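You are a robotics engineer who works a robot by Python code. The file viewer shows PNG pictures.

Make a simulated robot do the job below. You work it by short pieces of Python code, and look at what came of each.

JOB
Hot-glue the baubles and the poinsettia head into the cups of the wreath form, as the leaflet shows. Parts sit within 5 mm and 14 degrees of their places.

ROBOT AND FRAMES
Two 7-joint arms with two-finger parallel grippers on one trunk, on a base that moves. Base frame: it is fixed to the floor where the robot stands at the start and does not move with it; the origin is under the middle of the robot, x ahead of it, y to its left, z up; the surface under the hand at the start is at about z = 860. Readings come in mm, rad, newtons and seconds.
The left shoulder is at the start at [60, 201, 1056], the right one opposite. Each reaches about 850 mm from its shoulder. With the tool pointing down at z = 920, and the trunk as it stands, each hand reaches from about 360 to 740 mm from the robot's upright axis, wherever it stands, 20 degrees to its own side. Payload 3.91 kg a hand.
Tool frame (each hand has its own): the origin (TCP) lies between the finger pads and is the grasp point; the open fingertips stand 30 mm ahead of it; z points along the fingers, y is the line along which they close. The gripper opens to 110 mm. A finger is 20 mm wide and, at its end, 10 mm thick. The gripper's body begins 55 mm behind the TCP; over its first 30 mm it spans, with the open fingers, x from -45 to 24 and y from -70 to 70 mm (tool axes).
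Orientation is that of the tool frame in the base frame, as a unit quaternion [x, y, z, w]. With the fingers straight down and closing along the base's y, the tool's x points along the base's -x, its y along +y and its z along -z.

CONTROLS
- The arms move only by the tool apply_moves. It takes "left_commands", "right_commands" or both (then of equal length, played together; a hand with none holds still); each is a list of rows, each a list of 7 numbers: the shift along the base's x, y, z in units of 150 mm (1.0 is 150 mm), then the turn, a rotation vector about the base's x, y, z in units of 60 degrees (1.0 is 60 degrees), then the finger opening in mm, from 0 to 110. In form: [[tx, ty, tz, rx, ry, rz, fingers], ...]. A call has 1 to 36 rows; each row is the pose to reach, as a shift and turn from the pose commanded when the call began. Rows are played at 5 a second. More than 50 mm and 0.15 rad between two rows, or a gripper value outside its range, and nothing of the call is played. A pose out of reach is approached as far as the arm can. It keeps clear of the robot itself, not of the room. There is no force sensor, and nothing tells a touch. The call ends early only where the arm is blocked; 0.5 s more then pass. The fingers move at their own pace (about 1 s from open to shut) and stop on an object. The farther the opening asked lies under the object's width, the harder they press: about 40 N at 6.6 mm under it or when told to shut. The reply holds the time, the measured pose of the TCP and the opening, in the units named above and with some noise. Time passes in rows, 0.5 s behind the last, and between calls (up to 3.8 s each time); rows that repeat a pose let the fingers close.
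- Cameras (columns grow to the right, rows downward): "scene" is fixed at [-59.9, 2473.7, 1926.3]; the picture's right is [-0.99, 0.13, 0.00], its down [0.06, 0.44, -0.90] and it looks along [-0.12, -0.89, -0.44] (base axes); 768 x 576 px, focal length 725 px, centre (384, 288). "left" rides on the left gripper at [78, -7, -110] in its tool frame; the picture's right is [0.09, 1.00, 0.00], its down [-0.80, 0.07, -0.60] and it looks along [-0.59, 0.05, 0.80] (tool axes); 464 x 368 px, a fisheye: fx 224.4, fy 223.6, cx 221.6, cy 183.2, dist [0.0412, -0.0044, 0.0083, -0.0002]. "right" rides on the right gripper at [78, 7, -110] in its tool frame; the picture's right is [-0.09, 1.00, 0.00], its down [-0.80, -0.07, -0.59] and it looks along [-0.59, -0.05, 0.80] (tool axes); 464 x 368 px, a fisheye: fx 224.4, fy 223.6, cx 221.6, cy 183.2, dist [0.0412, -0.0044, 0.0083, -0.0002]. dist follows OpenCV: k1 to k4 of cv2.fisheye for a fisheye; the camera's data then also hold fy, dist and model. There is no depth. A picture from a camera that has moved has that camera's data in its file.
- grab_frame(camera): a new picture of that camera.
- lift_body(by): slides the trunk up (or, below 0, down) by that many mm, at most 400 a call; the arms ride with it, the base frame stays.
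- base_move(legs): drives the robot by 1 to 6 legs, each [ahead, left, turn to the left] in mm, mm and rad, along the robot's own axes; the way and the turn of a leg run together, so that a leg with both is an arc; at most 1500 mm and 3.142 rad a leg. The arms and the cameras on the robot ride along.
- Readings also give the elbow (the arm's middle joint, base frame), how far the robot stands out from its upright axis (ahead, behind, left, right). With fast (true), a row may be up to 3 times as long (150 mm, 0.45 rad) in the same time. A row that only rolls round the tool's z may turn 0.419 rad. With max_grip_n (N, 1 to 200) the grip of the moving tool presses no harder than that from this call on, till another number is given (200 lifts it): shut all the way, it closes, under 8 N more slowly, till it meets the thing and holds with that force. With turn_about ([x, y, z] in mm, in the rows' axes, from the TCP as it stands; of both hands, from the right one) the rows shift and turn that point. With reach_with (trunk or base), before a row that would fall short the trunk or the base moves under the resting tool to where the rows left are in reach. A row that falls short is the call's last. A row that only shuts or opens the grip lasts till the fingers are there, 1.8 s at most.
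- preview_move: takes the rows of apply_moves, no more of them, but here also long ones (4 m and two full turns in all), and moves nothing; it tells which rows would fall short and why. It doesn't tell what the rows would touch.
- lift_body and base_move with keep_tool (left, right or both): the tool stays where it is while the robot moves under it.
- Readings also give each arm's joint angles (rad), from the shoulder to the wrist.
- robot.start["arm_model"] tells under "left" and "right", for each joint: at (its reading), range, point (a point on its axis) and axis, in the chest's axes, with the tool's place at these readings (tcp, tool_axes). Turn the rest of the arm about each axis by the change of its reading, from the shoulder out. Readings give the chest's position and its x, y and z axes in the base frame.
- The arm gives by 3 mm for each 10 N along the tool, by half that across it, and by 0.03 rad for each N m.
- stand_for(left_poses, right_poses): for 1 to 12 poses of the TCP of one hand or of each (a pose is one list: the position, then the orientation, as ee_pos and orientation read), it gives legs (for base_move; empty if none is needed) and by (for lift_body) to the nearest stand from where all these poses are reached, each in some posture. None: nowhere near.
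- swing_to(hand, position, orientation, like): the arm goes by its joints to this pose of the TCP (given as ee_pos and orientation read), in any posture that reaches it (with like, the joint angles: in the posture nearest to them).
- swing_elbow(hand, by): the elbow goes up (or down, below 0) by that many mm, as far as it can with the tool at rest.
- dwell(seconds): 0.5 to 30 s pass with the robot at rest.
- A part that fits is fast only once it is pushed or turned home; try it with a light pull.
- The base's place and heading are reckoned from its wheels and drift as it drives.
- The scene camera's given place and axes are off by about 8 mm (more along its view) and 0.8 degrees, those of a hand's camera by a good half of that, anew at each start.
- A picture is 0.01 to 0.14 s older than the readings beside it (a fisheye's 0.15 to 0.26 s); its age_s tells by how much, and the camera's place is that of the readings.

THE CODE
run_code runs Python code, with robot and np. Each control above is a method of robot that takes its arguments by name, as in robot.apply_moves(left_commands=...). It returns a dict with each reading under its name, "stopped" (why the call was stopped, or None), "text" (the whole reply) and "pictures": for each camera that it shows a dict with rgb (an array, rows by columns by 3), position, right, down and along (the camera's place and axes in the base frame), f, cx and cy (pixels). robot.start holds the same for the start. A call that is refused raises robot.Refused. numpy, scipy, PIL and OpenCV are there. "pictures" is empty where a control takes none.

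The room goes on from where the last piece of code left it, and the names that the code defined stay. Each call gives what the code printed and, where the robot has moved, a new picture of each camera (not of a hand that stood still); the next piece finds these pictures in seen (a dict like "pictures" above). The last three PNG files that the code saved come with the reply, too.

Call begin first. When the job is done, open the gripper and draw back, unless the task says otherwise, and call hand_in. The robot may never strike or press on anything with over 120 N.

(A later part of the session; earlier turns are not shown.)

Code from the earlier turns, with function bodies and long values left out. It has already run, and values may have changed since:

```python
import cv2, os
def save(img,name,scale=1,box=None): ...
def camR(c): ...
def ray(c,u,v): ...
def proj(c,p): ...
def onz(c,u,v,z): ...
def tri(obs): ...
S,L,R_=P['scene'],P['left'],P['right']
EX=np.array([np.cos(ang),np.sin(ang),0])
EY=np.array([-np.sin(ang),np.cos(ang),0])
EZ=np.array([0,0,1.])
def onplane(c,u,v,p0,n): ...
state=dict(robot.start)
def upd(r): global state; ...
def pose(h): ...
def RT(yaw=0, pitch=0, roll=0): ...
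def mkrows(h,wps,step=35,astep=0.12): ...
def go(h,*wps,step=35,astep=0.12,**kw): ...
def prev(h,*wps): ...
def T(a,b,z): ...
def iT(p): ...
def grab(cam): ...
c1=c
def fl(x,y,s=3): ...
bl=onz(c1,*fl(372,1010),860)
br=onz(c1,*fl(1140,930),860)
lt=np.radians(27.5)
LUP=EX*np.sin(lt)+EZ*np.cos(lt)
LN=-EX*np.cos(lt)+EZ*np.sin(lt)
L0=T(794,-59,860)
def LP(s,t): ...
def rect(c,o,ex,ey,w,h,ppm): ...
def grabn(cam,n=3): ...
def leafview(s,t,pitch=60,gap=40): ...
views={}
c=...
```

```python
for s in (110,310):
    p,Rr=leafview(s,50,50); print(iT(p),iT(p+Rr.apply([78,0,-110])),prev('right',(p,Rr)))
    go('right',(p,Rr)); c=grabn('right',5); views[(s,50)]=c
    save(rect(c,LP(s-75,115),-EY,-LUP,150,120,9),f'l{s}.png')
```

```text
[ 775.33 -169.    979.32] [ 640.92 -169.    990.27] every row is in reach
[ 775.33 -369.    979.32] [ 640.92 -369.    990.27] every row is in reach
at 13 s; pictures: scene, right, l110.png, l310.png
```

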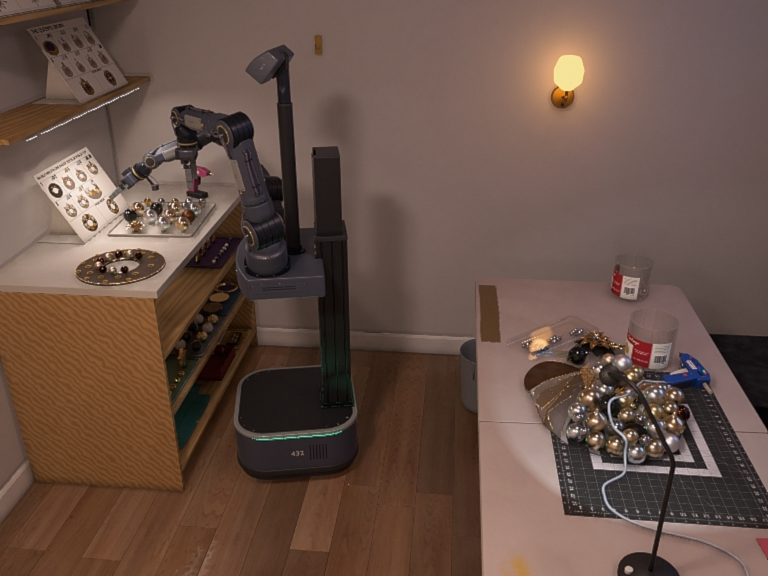

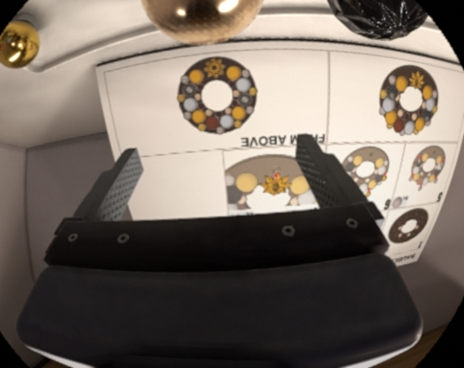

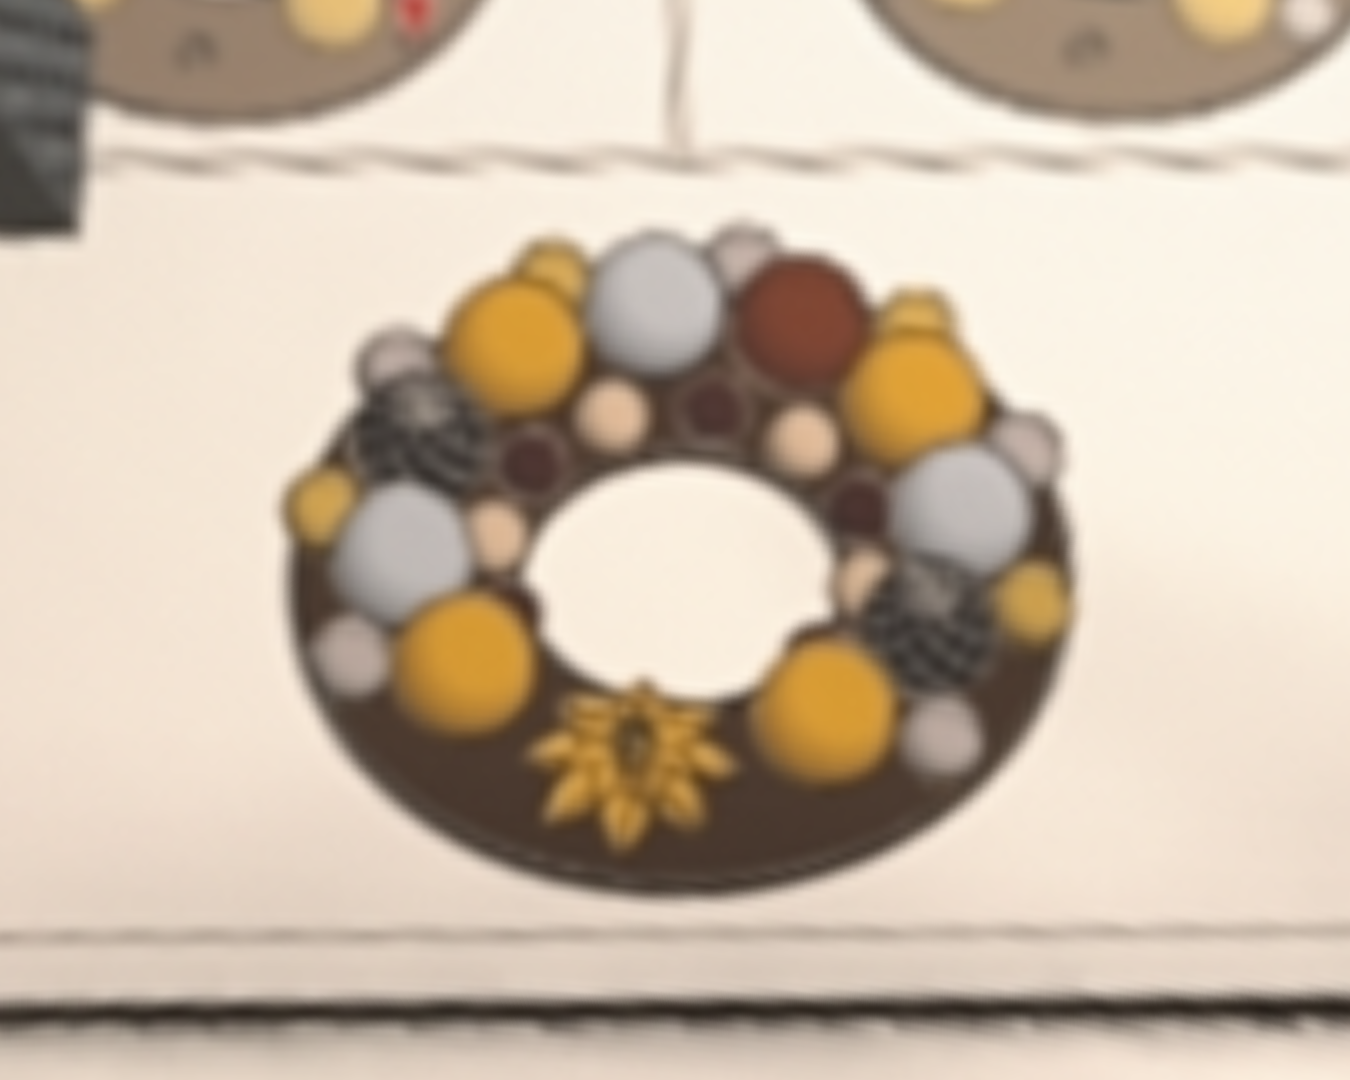

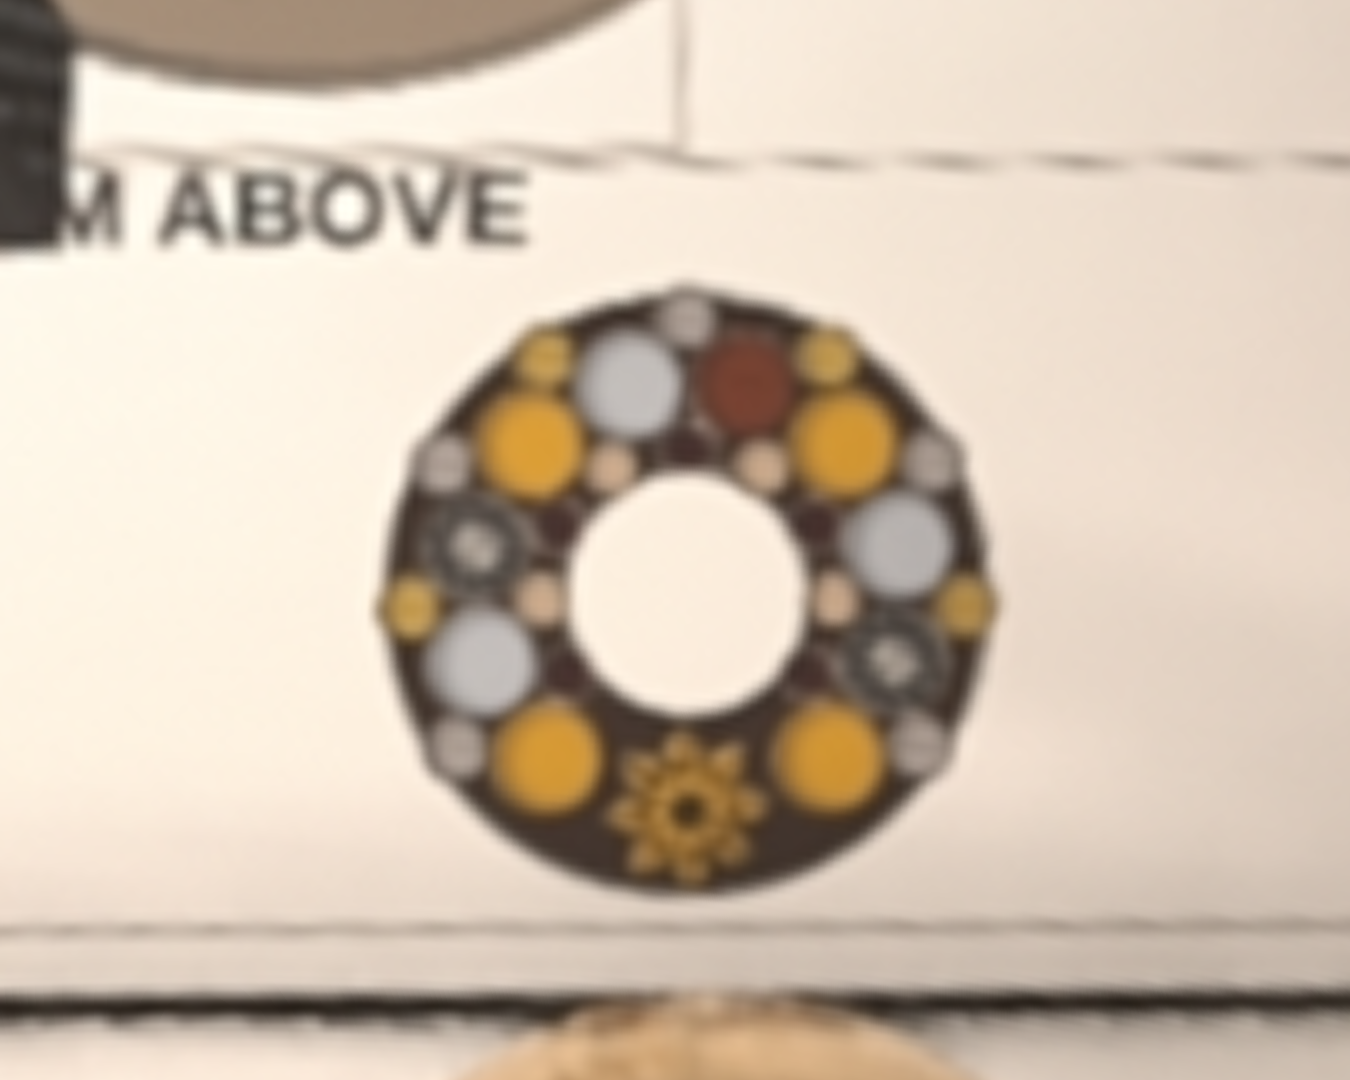

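```python
go('right',(T(720,-330,1060),RT(-12.8,35)))
tv=[]
c=grabn('right'); tv.append(c); save(c['rgb'][::-1,::-1].copy(),'a.png',3)
go('right',(T(620,-330,1040),RT(-12.8,35)))
c=grabn('right'); tv.append(c); save(c['rgb'][::-1,::-1].copy(),'b.png',3)
go('right',(T(660,-330,1120),RT(-12.8,5)))
c=grabn('right'); tv.append(c); save(c['rgb'][::-1,::-1].copy(),'c.png',3)
```

```text
at 16 s; pictures: scene, right, a.png, b.png, c.png
```

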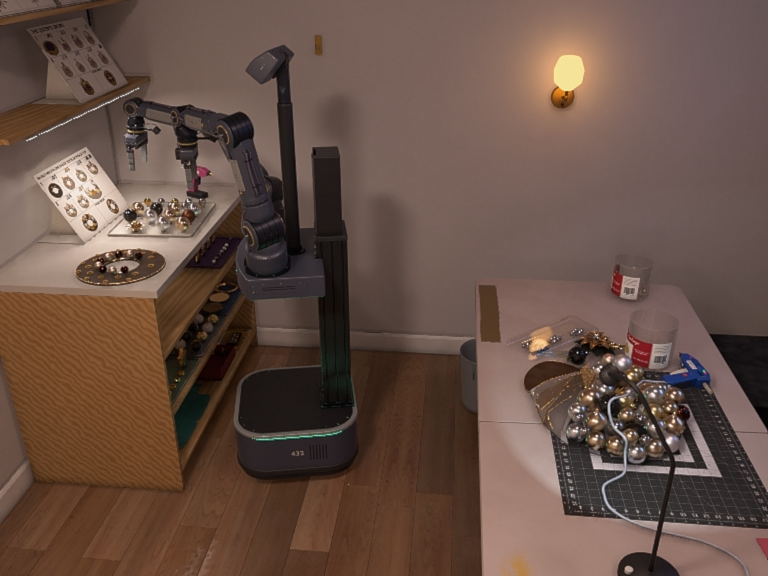

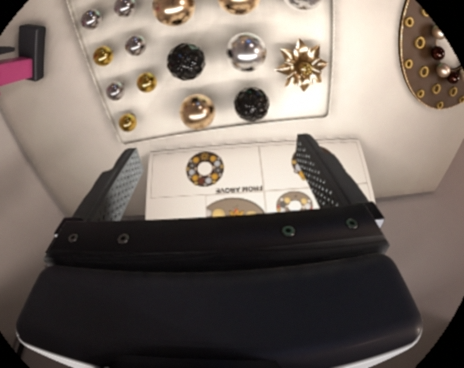

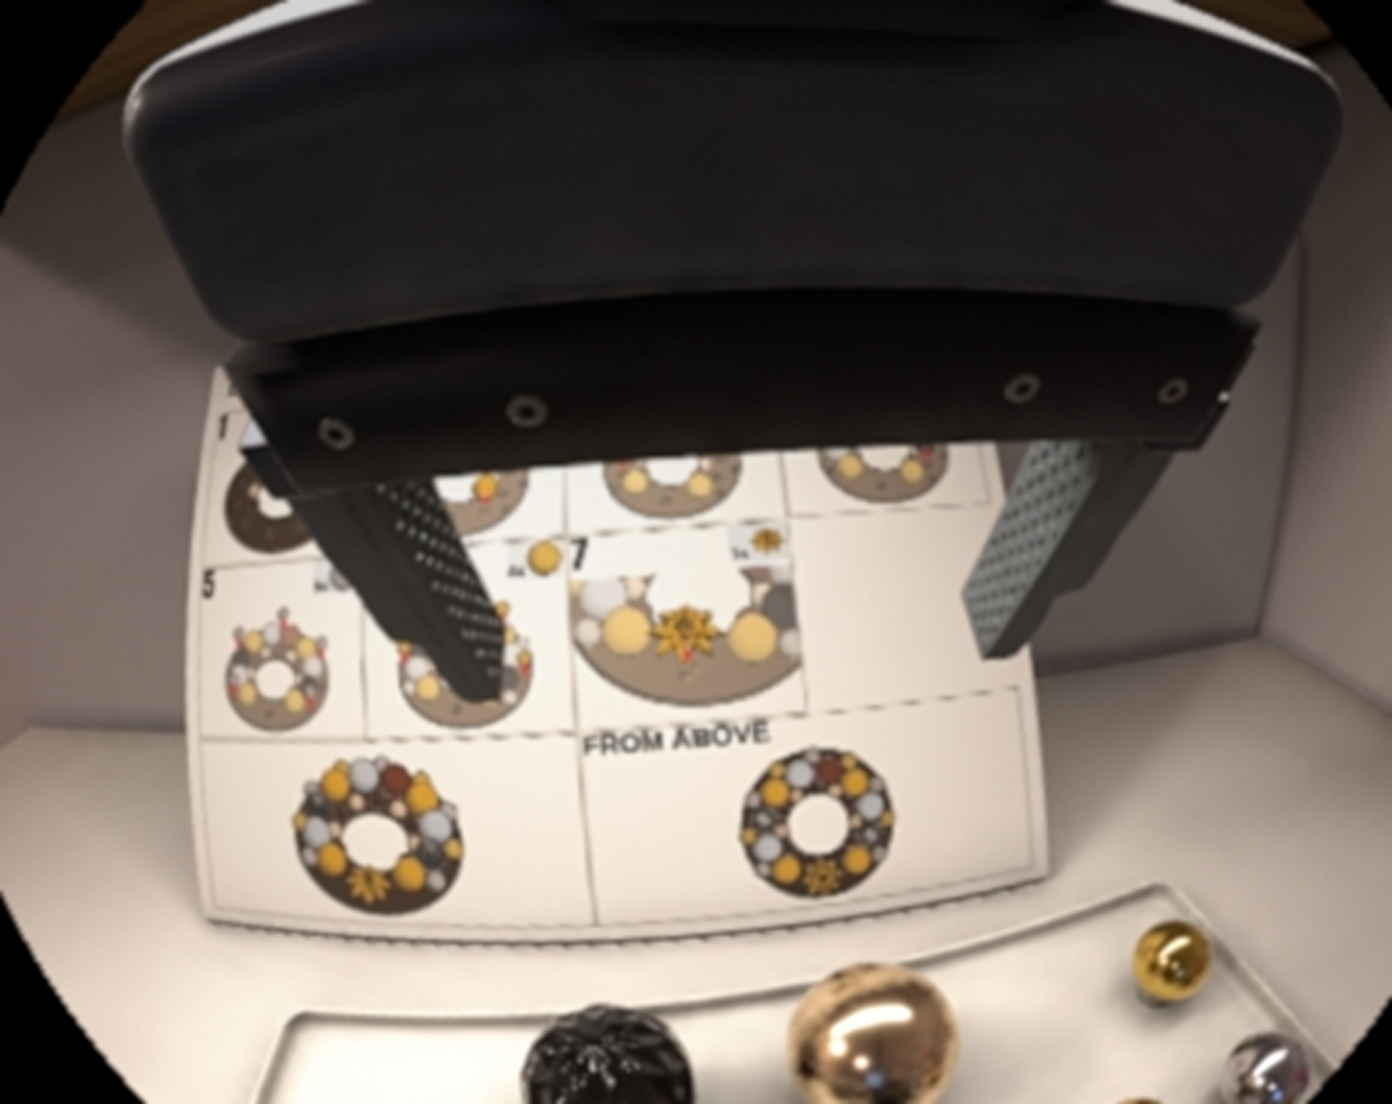

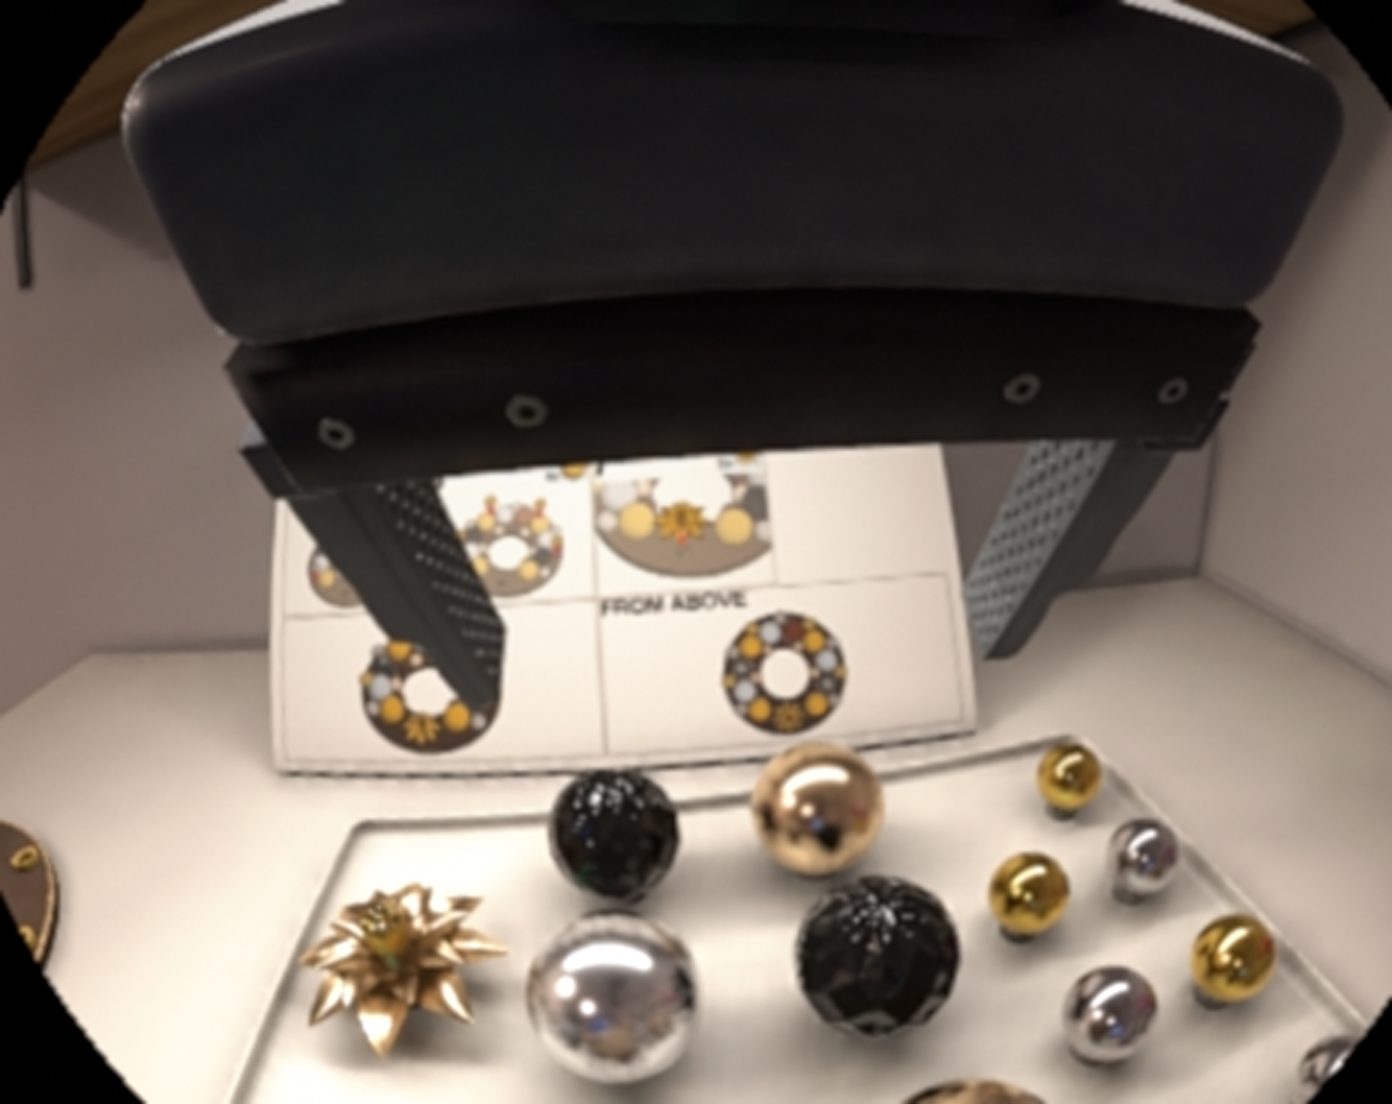

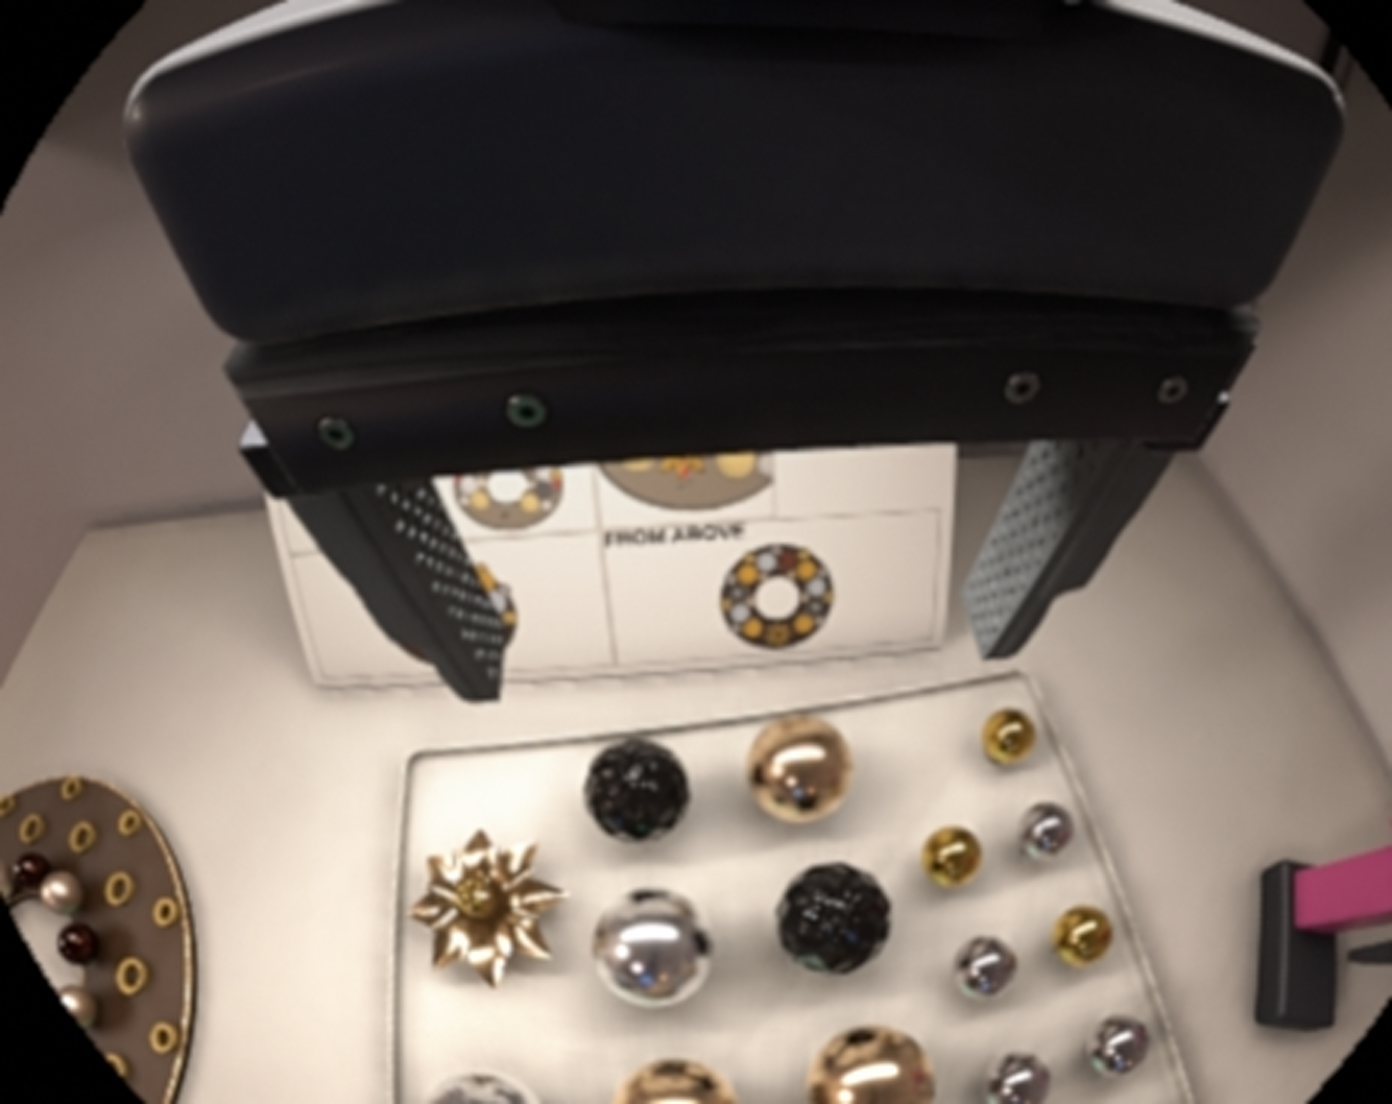

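```python
gv=[]
print(iT([374,-736,875]),iT([292,-685,973]))
print(prev('right',(T(560,-470,1070),RT(-12.8-80,45))))
go('right',(T(600,-400,1120),RT(-12.8-40,20)),(T(540,-490,1050),RT(-12.8-85,50)))
c=grabn('right'); gv.append(c); save(c['rgb'][::-1,::-1].copy(),'a.png',3)
print(state['right_joint angles'],state['right_elbow'])
```

```text
[ 527.77 -634.85  875.  ] [ 436.5  -603.29  973.  ]
every row is in reach
[0.429, 0.386, -0.028, 1.55, -1.33, 1.126, 1.874] [172.4, -359.9, 1332.7]
at 20 s; pictures: scene, right, a.png
```

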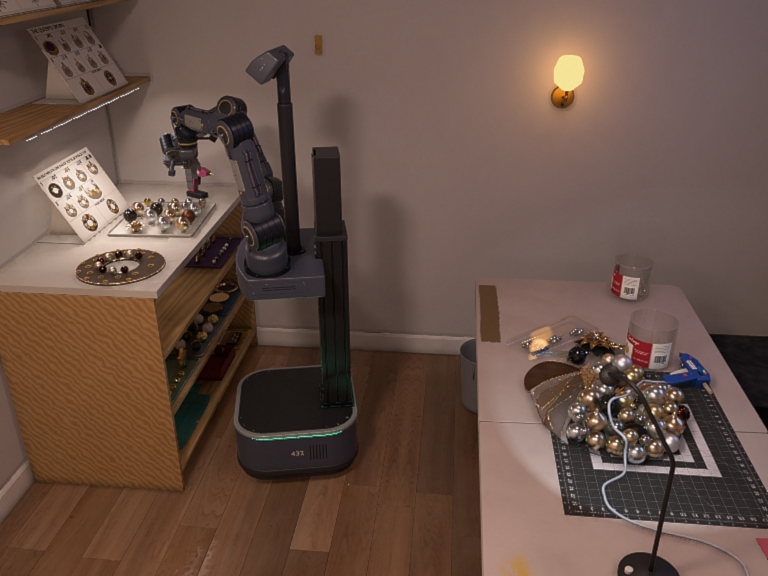

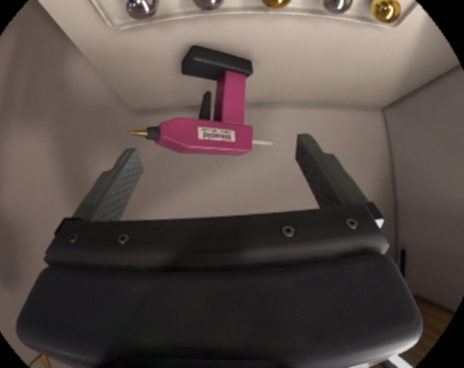

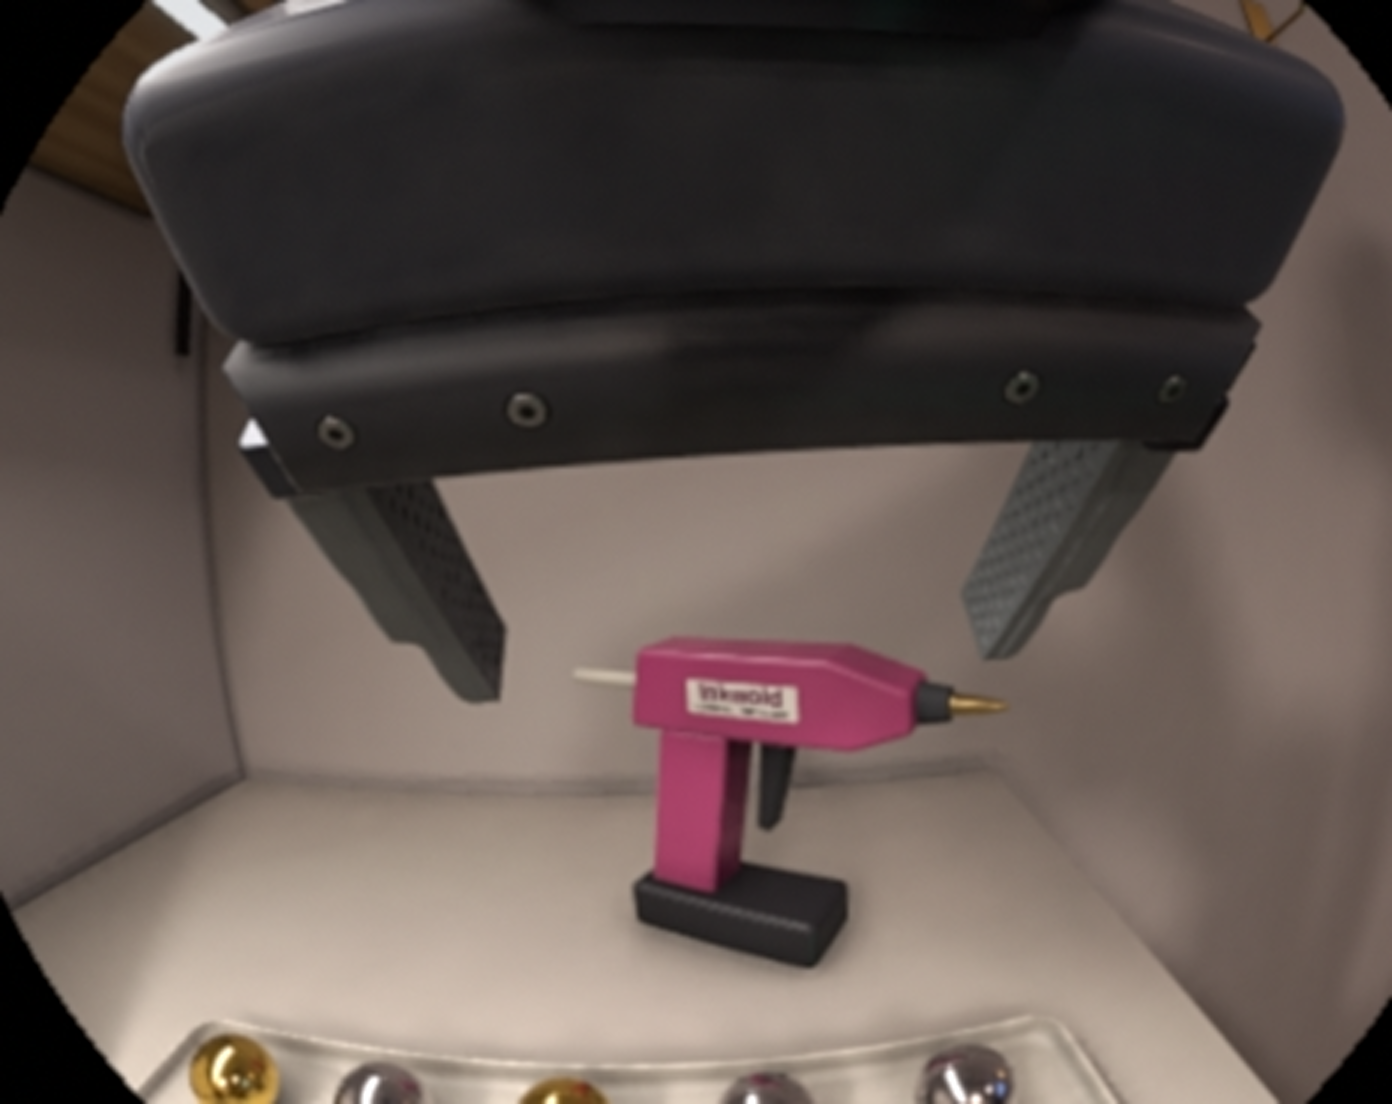

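```python
go('right',(T(520,-550,1030),RT(-12.8-100,55)))
c=grabn('right',5); gv.append(c); save(c['rgb'][::-1,::-1].copy(),'a.png',3)
save(c['rgb'][::-1,::-1].copy(),'b.png',6,(130,170,380,368))
print(state['right_joint angles'],state['right_elbow'])
```

```text
[0.508, 0.517, -0.082, 1.401, -1.335, 1.25, 1.988] [205.0, -378.3, 1306.0]
at 21 s; pictures: scene, right, a.png, b.png
```

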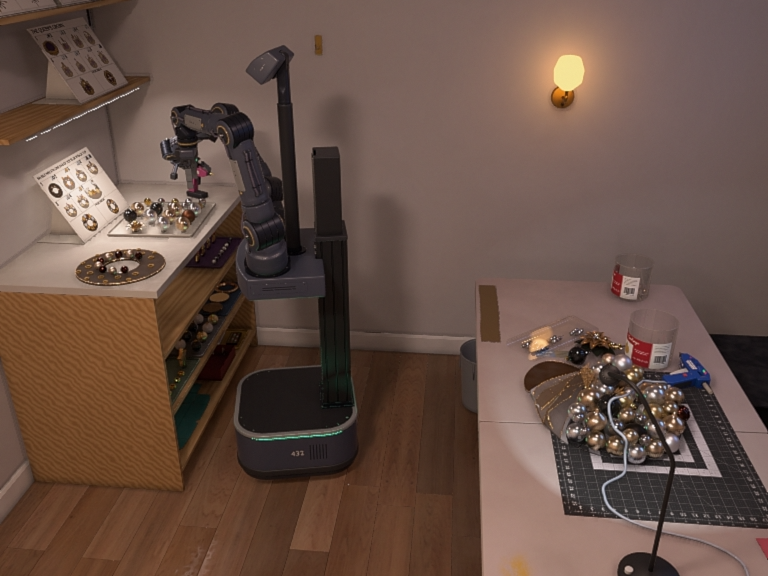

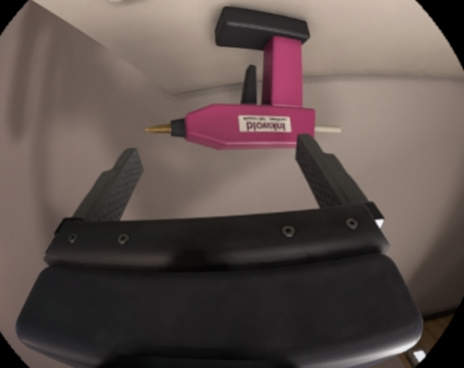

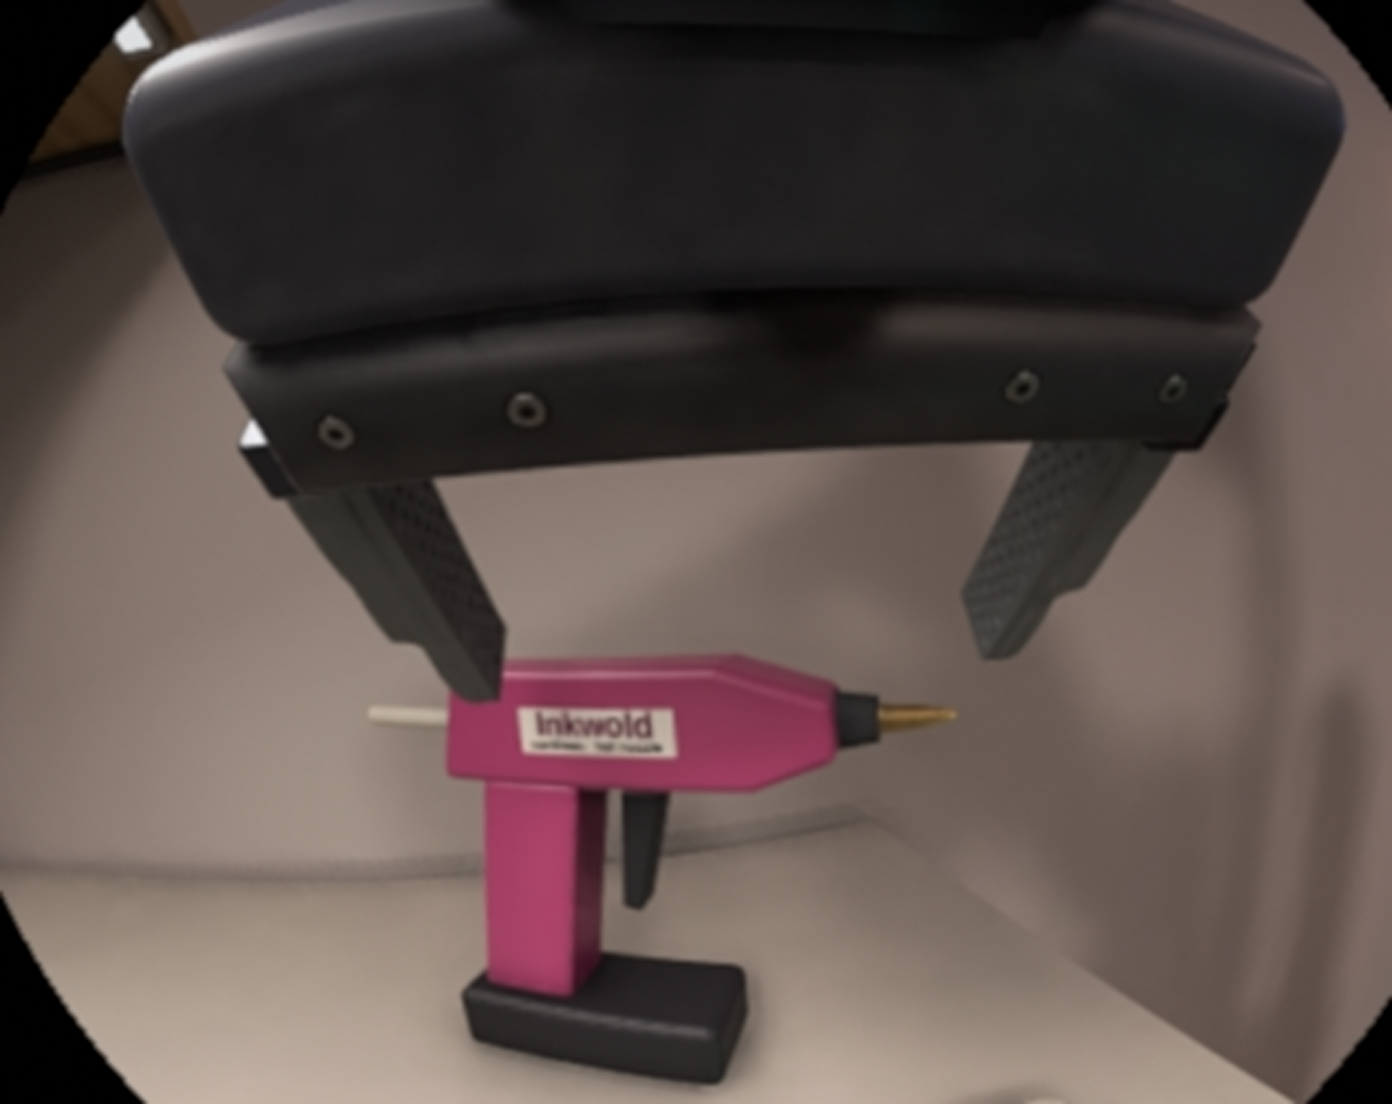

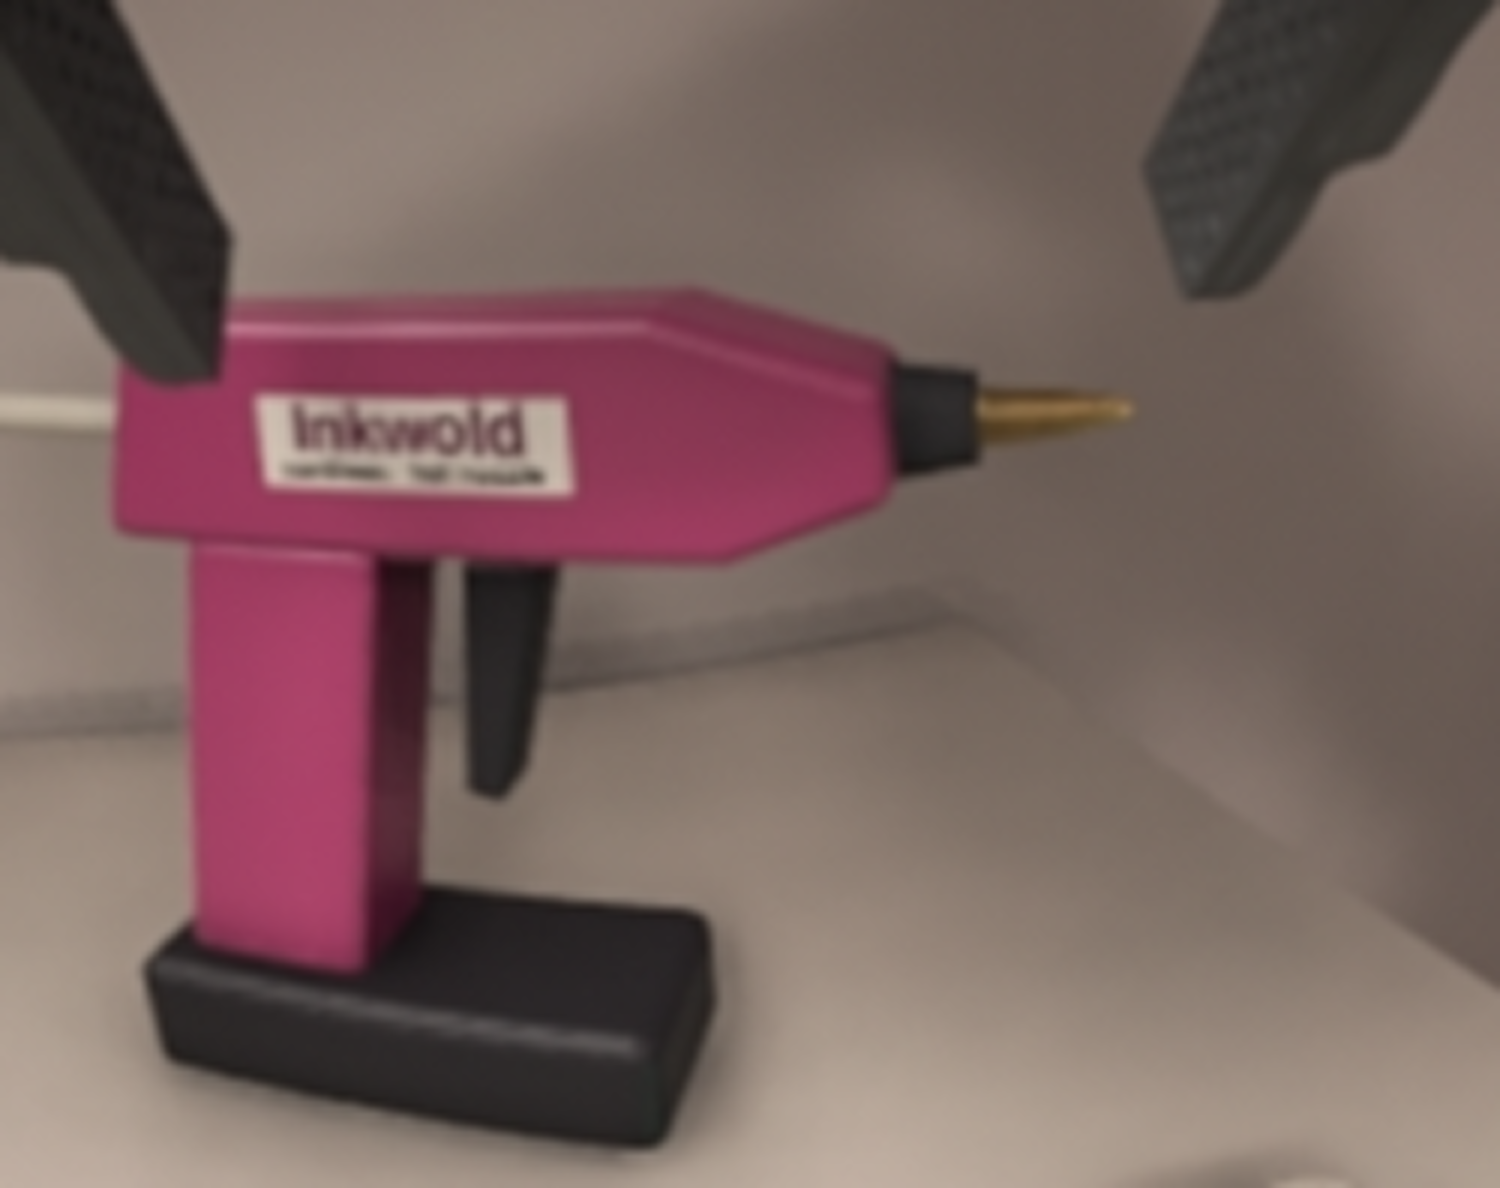

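```python
go('right',(T(500,-470,1100),RT(-12.8-60,25)),(T(480,-400,1120),RT(-12.8,0)))
FC=np.array([585,0,865.])
def viewpose(target,Rr,dist,off=16):
    M=Rr.as_matrix(); d=M@np.array([-np.sin(np.radians(off)),0,np.cos(np.radians(off))])
    cam=np.asarray(target)-d*dist
    return cam-M@np.array([78,0,-110]),Rr
lposes=[viewpose(FC,RT(y,p),d) for y,p,d in [(0,0,320),(0,25,300),(-45,20,290),(-90,10,300),(-90,-15,300),(-45,-15,310),(0,-20,320),(45,-5,300),(45,15,290)]]
for p in lposes: print(iT(p[0]),prev('left',p))
```

```text
[ 560.51  127.35 1062.6 ] every row is in reach
[ 492.8   111.96 1024.68] every row is in reach
[ 520.08  161.33 1022.93] every row is in reach
[ 562.58  164.32 1039.85] every row is in reach
[ 579.69   89.   1038.51] every row is in reach
[ 605.55  107.51 1048.51] left hand would fall short: row 1 (row 1: joint 6 at its end (1 is at the shoulder); short by 34.0 mm and 0.087 rad; no clear posture reaches the last pose from here; it does with the base 100.0 mm ahead and 0.0 to the left; it does with the tool turned by [0.0, -0.524, -0.087] rad about the base axes; with reach_with the robot looks for a place from which the rows are in reach)
[ 627.02  142.45 1054.18] left hand would fall short: row 1 (row 1: joint 6 at its end (1 is at the shoulder); short by 74.0 mm and 0.07 rad; no clear posture reaches the last pose from here; it does with the base 200.0 mm ahead and 0.0 to the left; with reach_with the robot looks for a place from which the rows are in reach)
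[ 576.26  138.81 1043.11] every row is in reach
[ 546.19   91.06 1027.51] every row is in reach
at 25 s; pictures: scene, right
```

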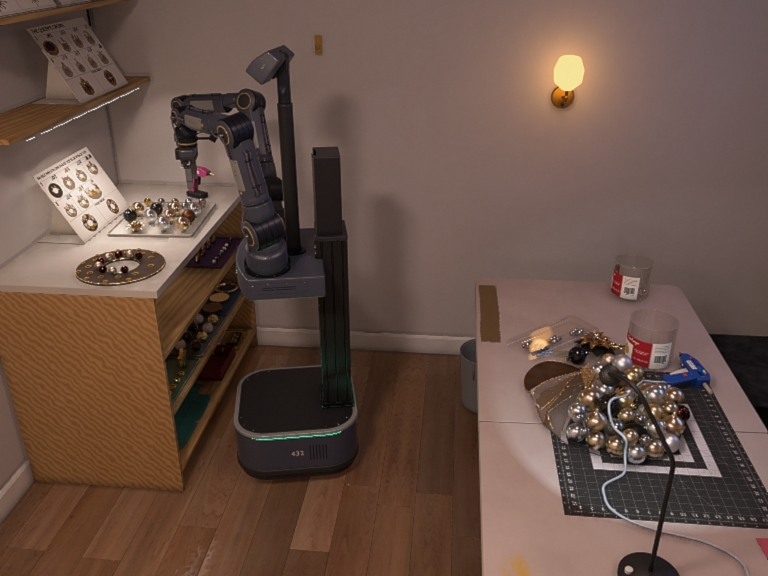

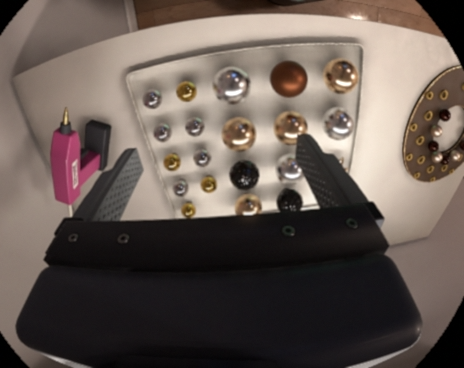

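```python
c=grabn('right'); tv.append(c)
lposes=[viewpose(FC,RT(y,p),d) for y,p,d in [(0,0,320),(0,25,300),(-45,20,290),(-90,10,300),(-90,-15,300),(-45,-3,310),(45,-5,300),(45,15,290),(0,5,240)]]
lv=[]
for p in lposes:
    t=prev('left',p)
    if 'every row' not in t: print(t); continue
    go('left',p); upd(robot.dwell(seconds=0.5)); c=grabn('left'); lv.append(c); print(c['tcp'][0]-p[0],np.degrees((c['tcp'][1]*p[1].inv()).as_rotvec()),state['left_joint angles'])
def top(c,cen,z,w=380,ppm=2):
    o=np.array([cen[0]+w/2,cen[1]+w/2,z]); return rect(c,o,np.array([0,-1.,0]),np.array([-1.,0,0]),w,w,ppm)
def grid(ims,n):
    ims=list(ims)
    while len(ims)%n: ims.append(np.zeros_like(ims[0]))
    return np.vstack([np.hstack(ims[i:i+n]) for i in range(0,len(ims),n)])
save(grid([top(c,FC,868,380,1.2) for c in lv],3),'a.png')
save(lv[-1]['rgb'][::-1,::-1].copy(),'b.png',3)
```

```text
[-2.2 -0.2 -0. ] [0.11 0.11 0.  ] [-0.552, 0.93, -0.185, 0.88, -0.171, 1.491, 0.456]
[ 0.64 -0.2   0.92] [-0.11 -0.29 -0.02] [-0.857, 0.63, -0.368, 1.67, -0.469, 0.716, 0.831]
[-0.4   0.1  -0.23] [0.32 0.05 0.03] [-0.307, 0.607, 0.063, 1.517, -0.286, 0.841, -0.304]
[-1.2   1.3  -0.45] [-0.31  0.58  0.11] [-0.22, 0.869, 0.246, 1.0, -0.349, 1.372, -1.096]
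[ 0.    0.94 -0.31] [ 0.27  0.02 -0.16] [-0.559, 1.204, 0.073, 0.531, -0.579, 1.758, -0.984]
[ 0.1  -1.8   0.28] [ 0.28 -0.5  -0.34] [-0.45, 1.023, 0.051, 0.731, -0.374, 1.6, -0.276]
[ 1.51 -0.39  0.39] [-0.18 -0.23  0.34] [-0.471, 1.011, -0.178, 0.761, -0.096, 1.532, 1.178]
[-1.09  1.61 -1.31] [-0.37  0.04 -0.08] [-0.757, 0.934, -0.316, 1.112, -0.311, 1.251, 1.421]
[ 1.12 -0.9   2.12] [ 0.23 -0.04 -0.1 ] [-0.469, 0.962, -0.072, 1.047, -0.321, 1.215, 0.536]
at 46 s; pictures: scene, left, a.png, b.png
```

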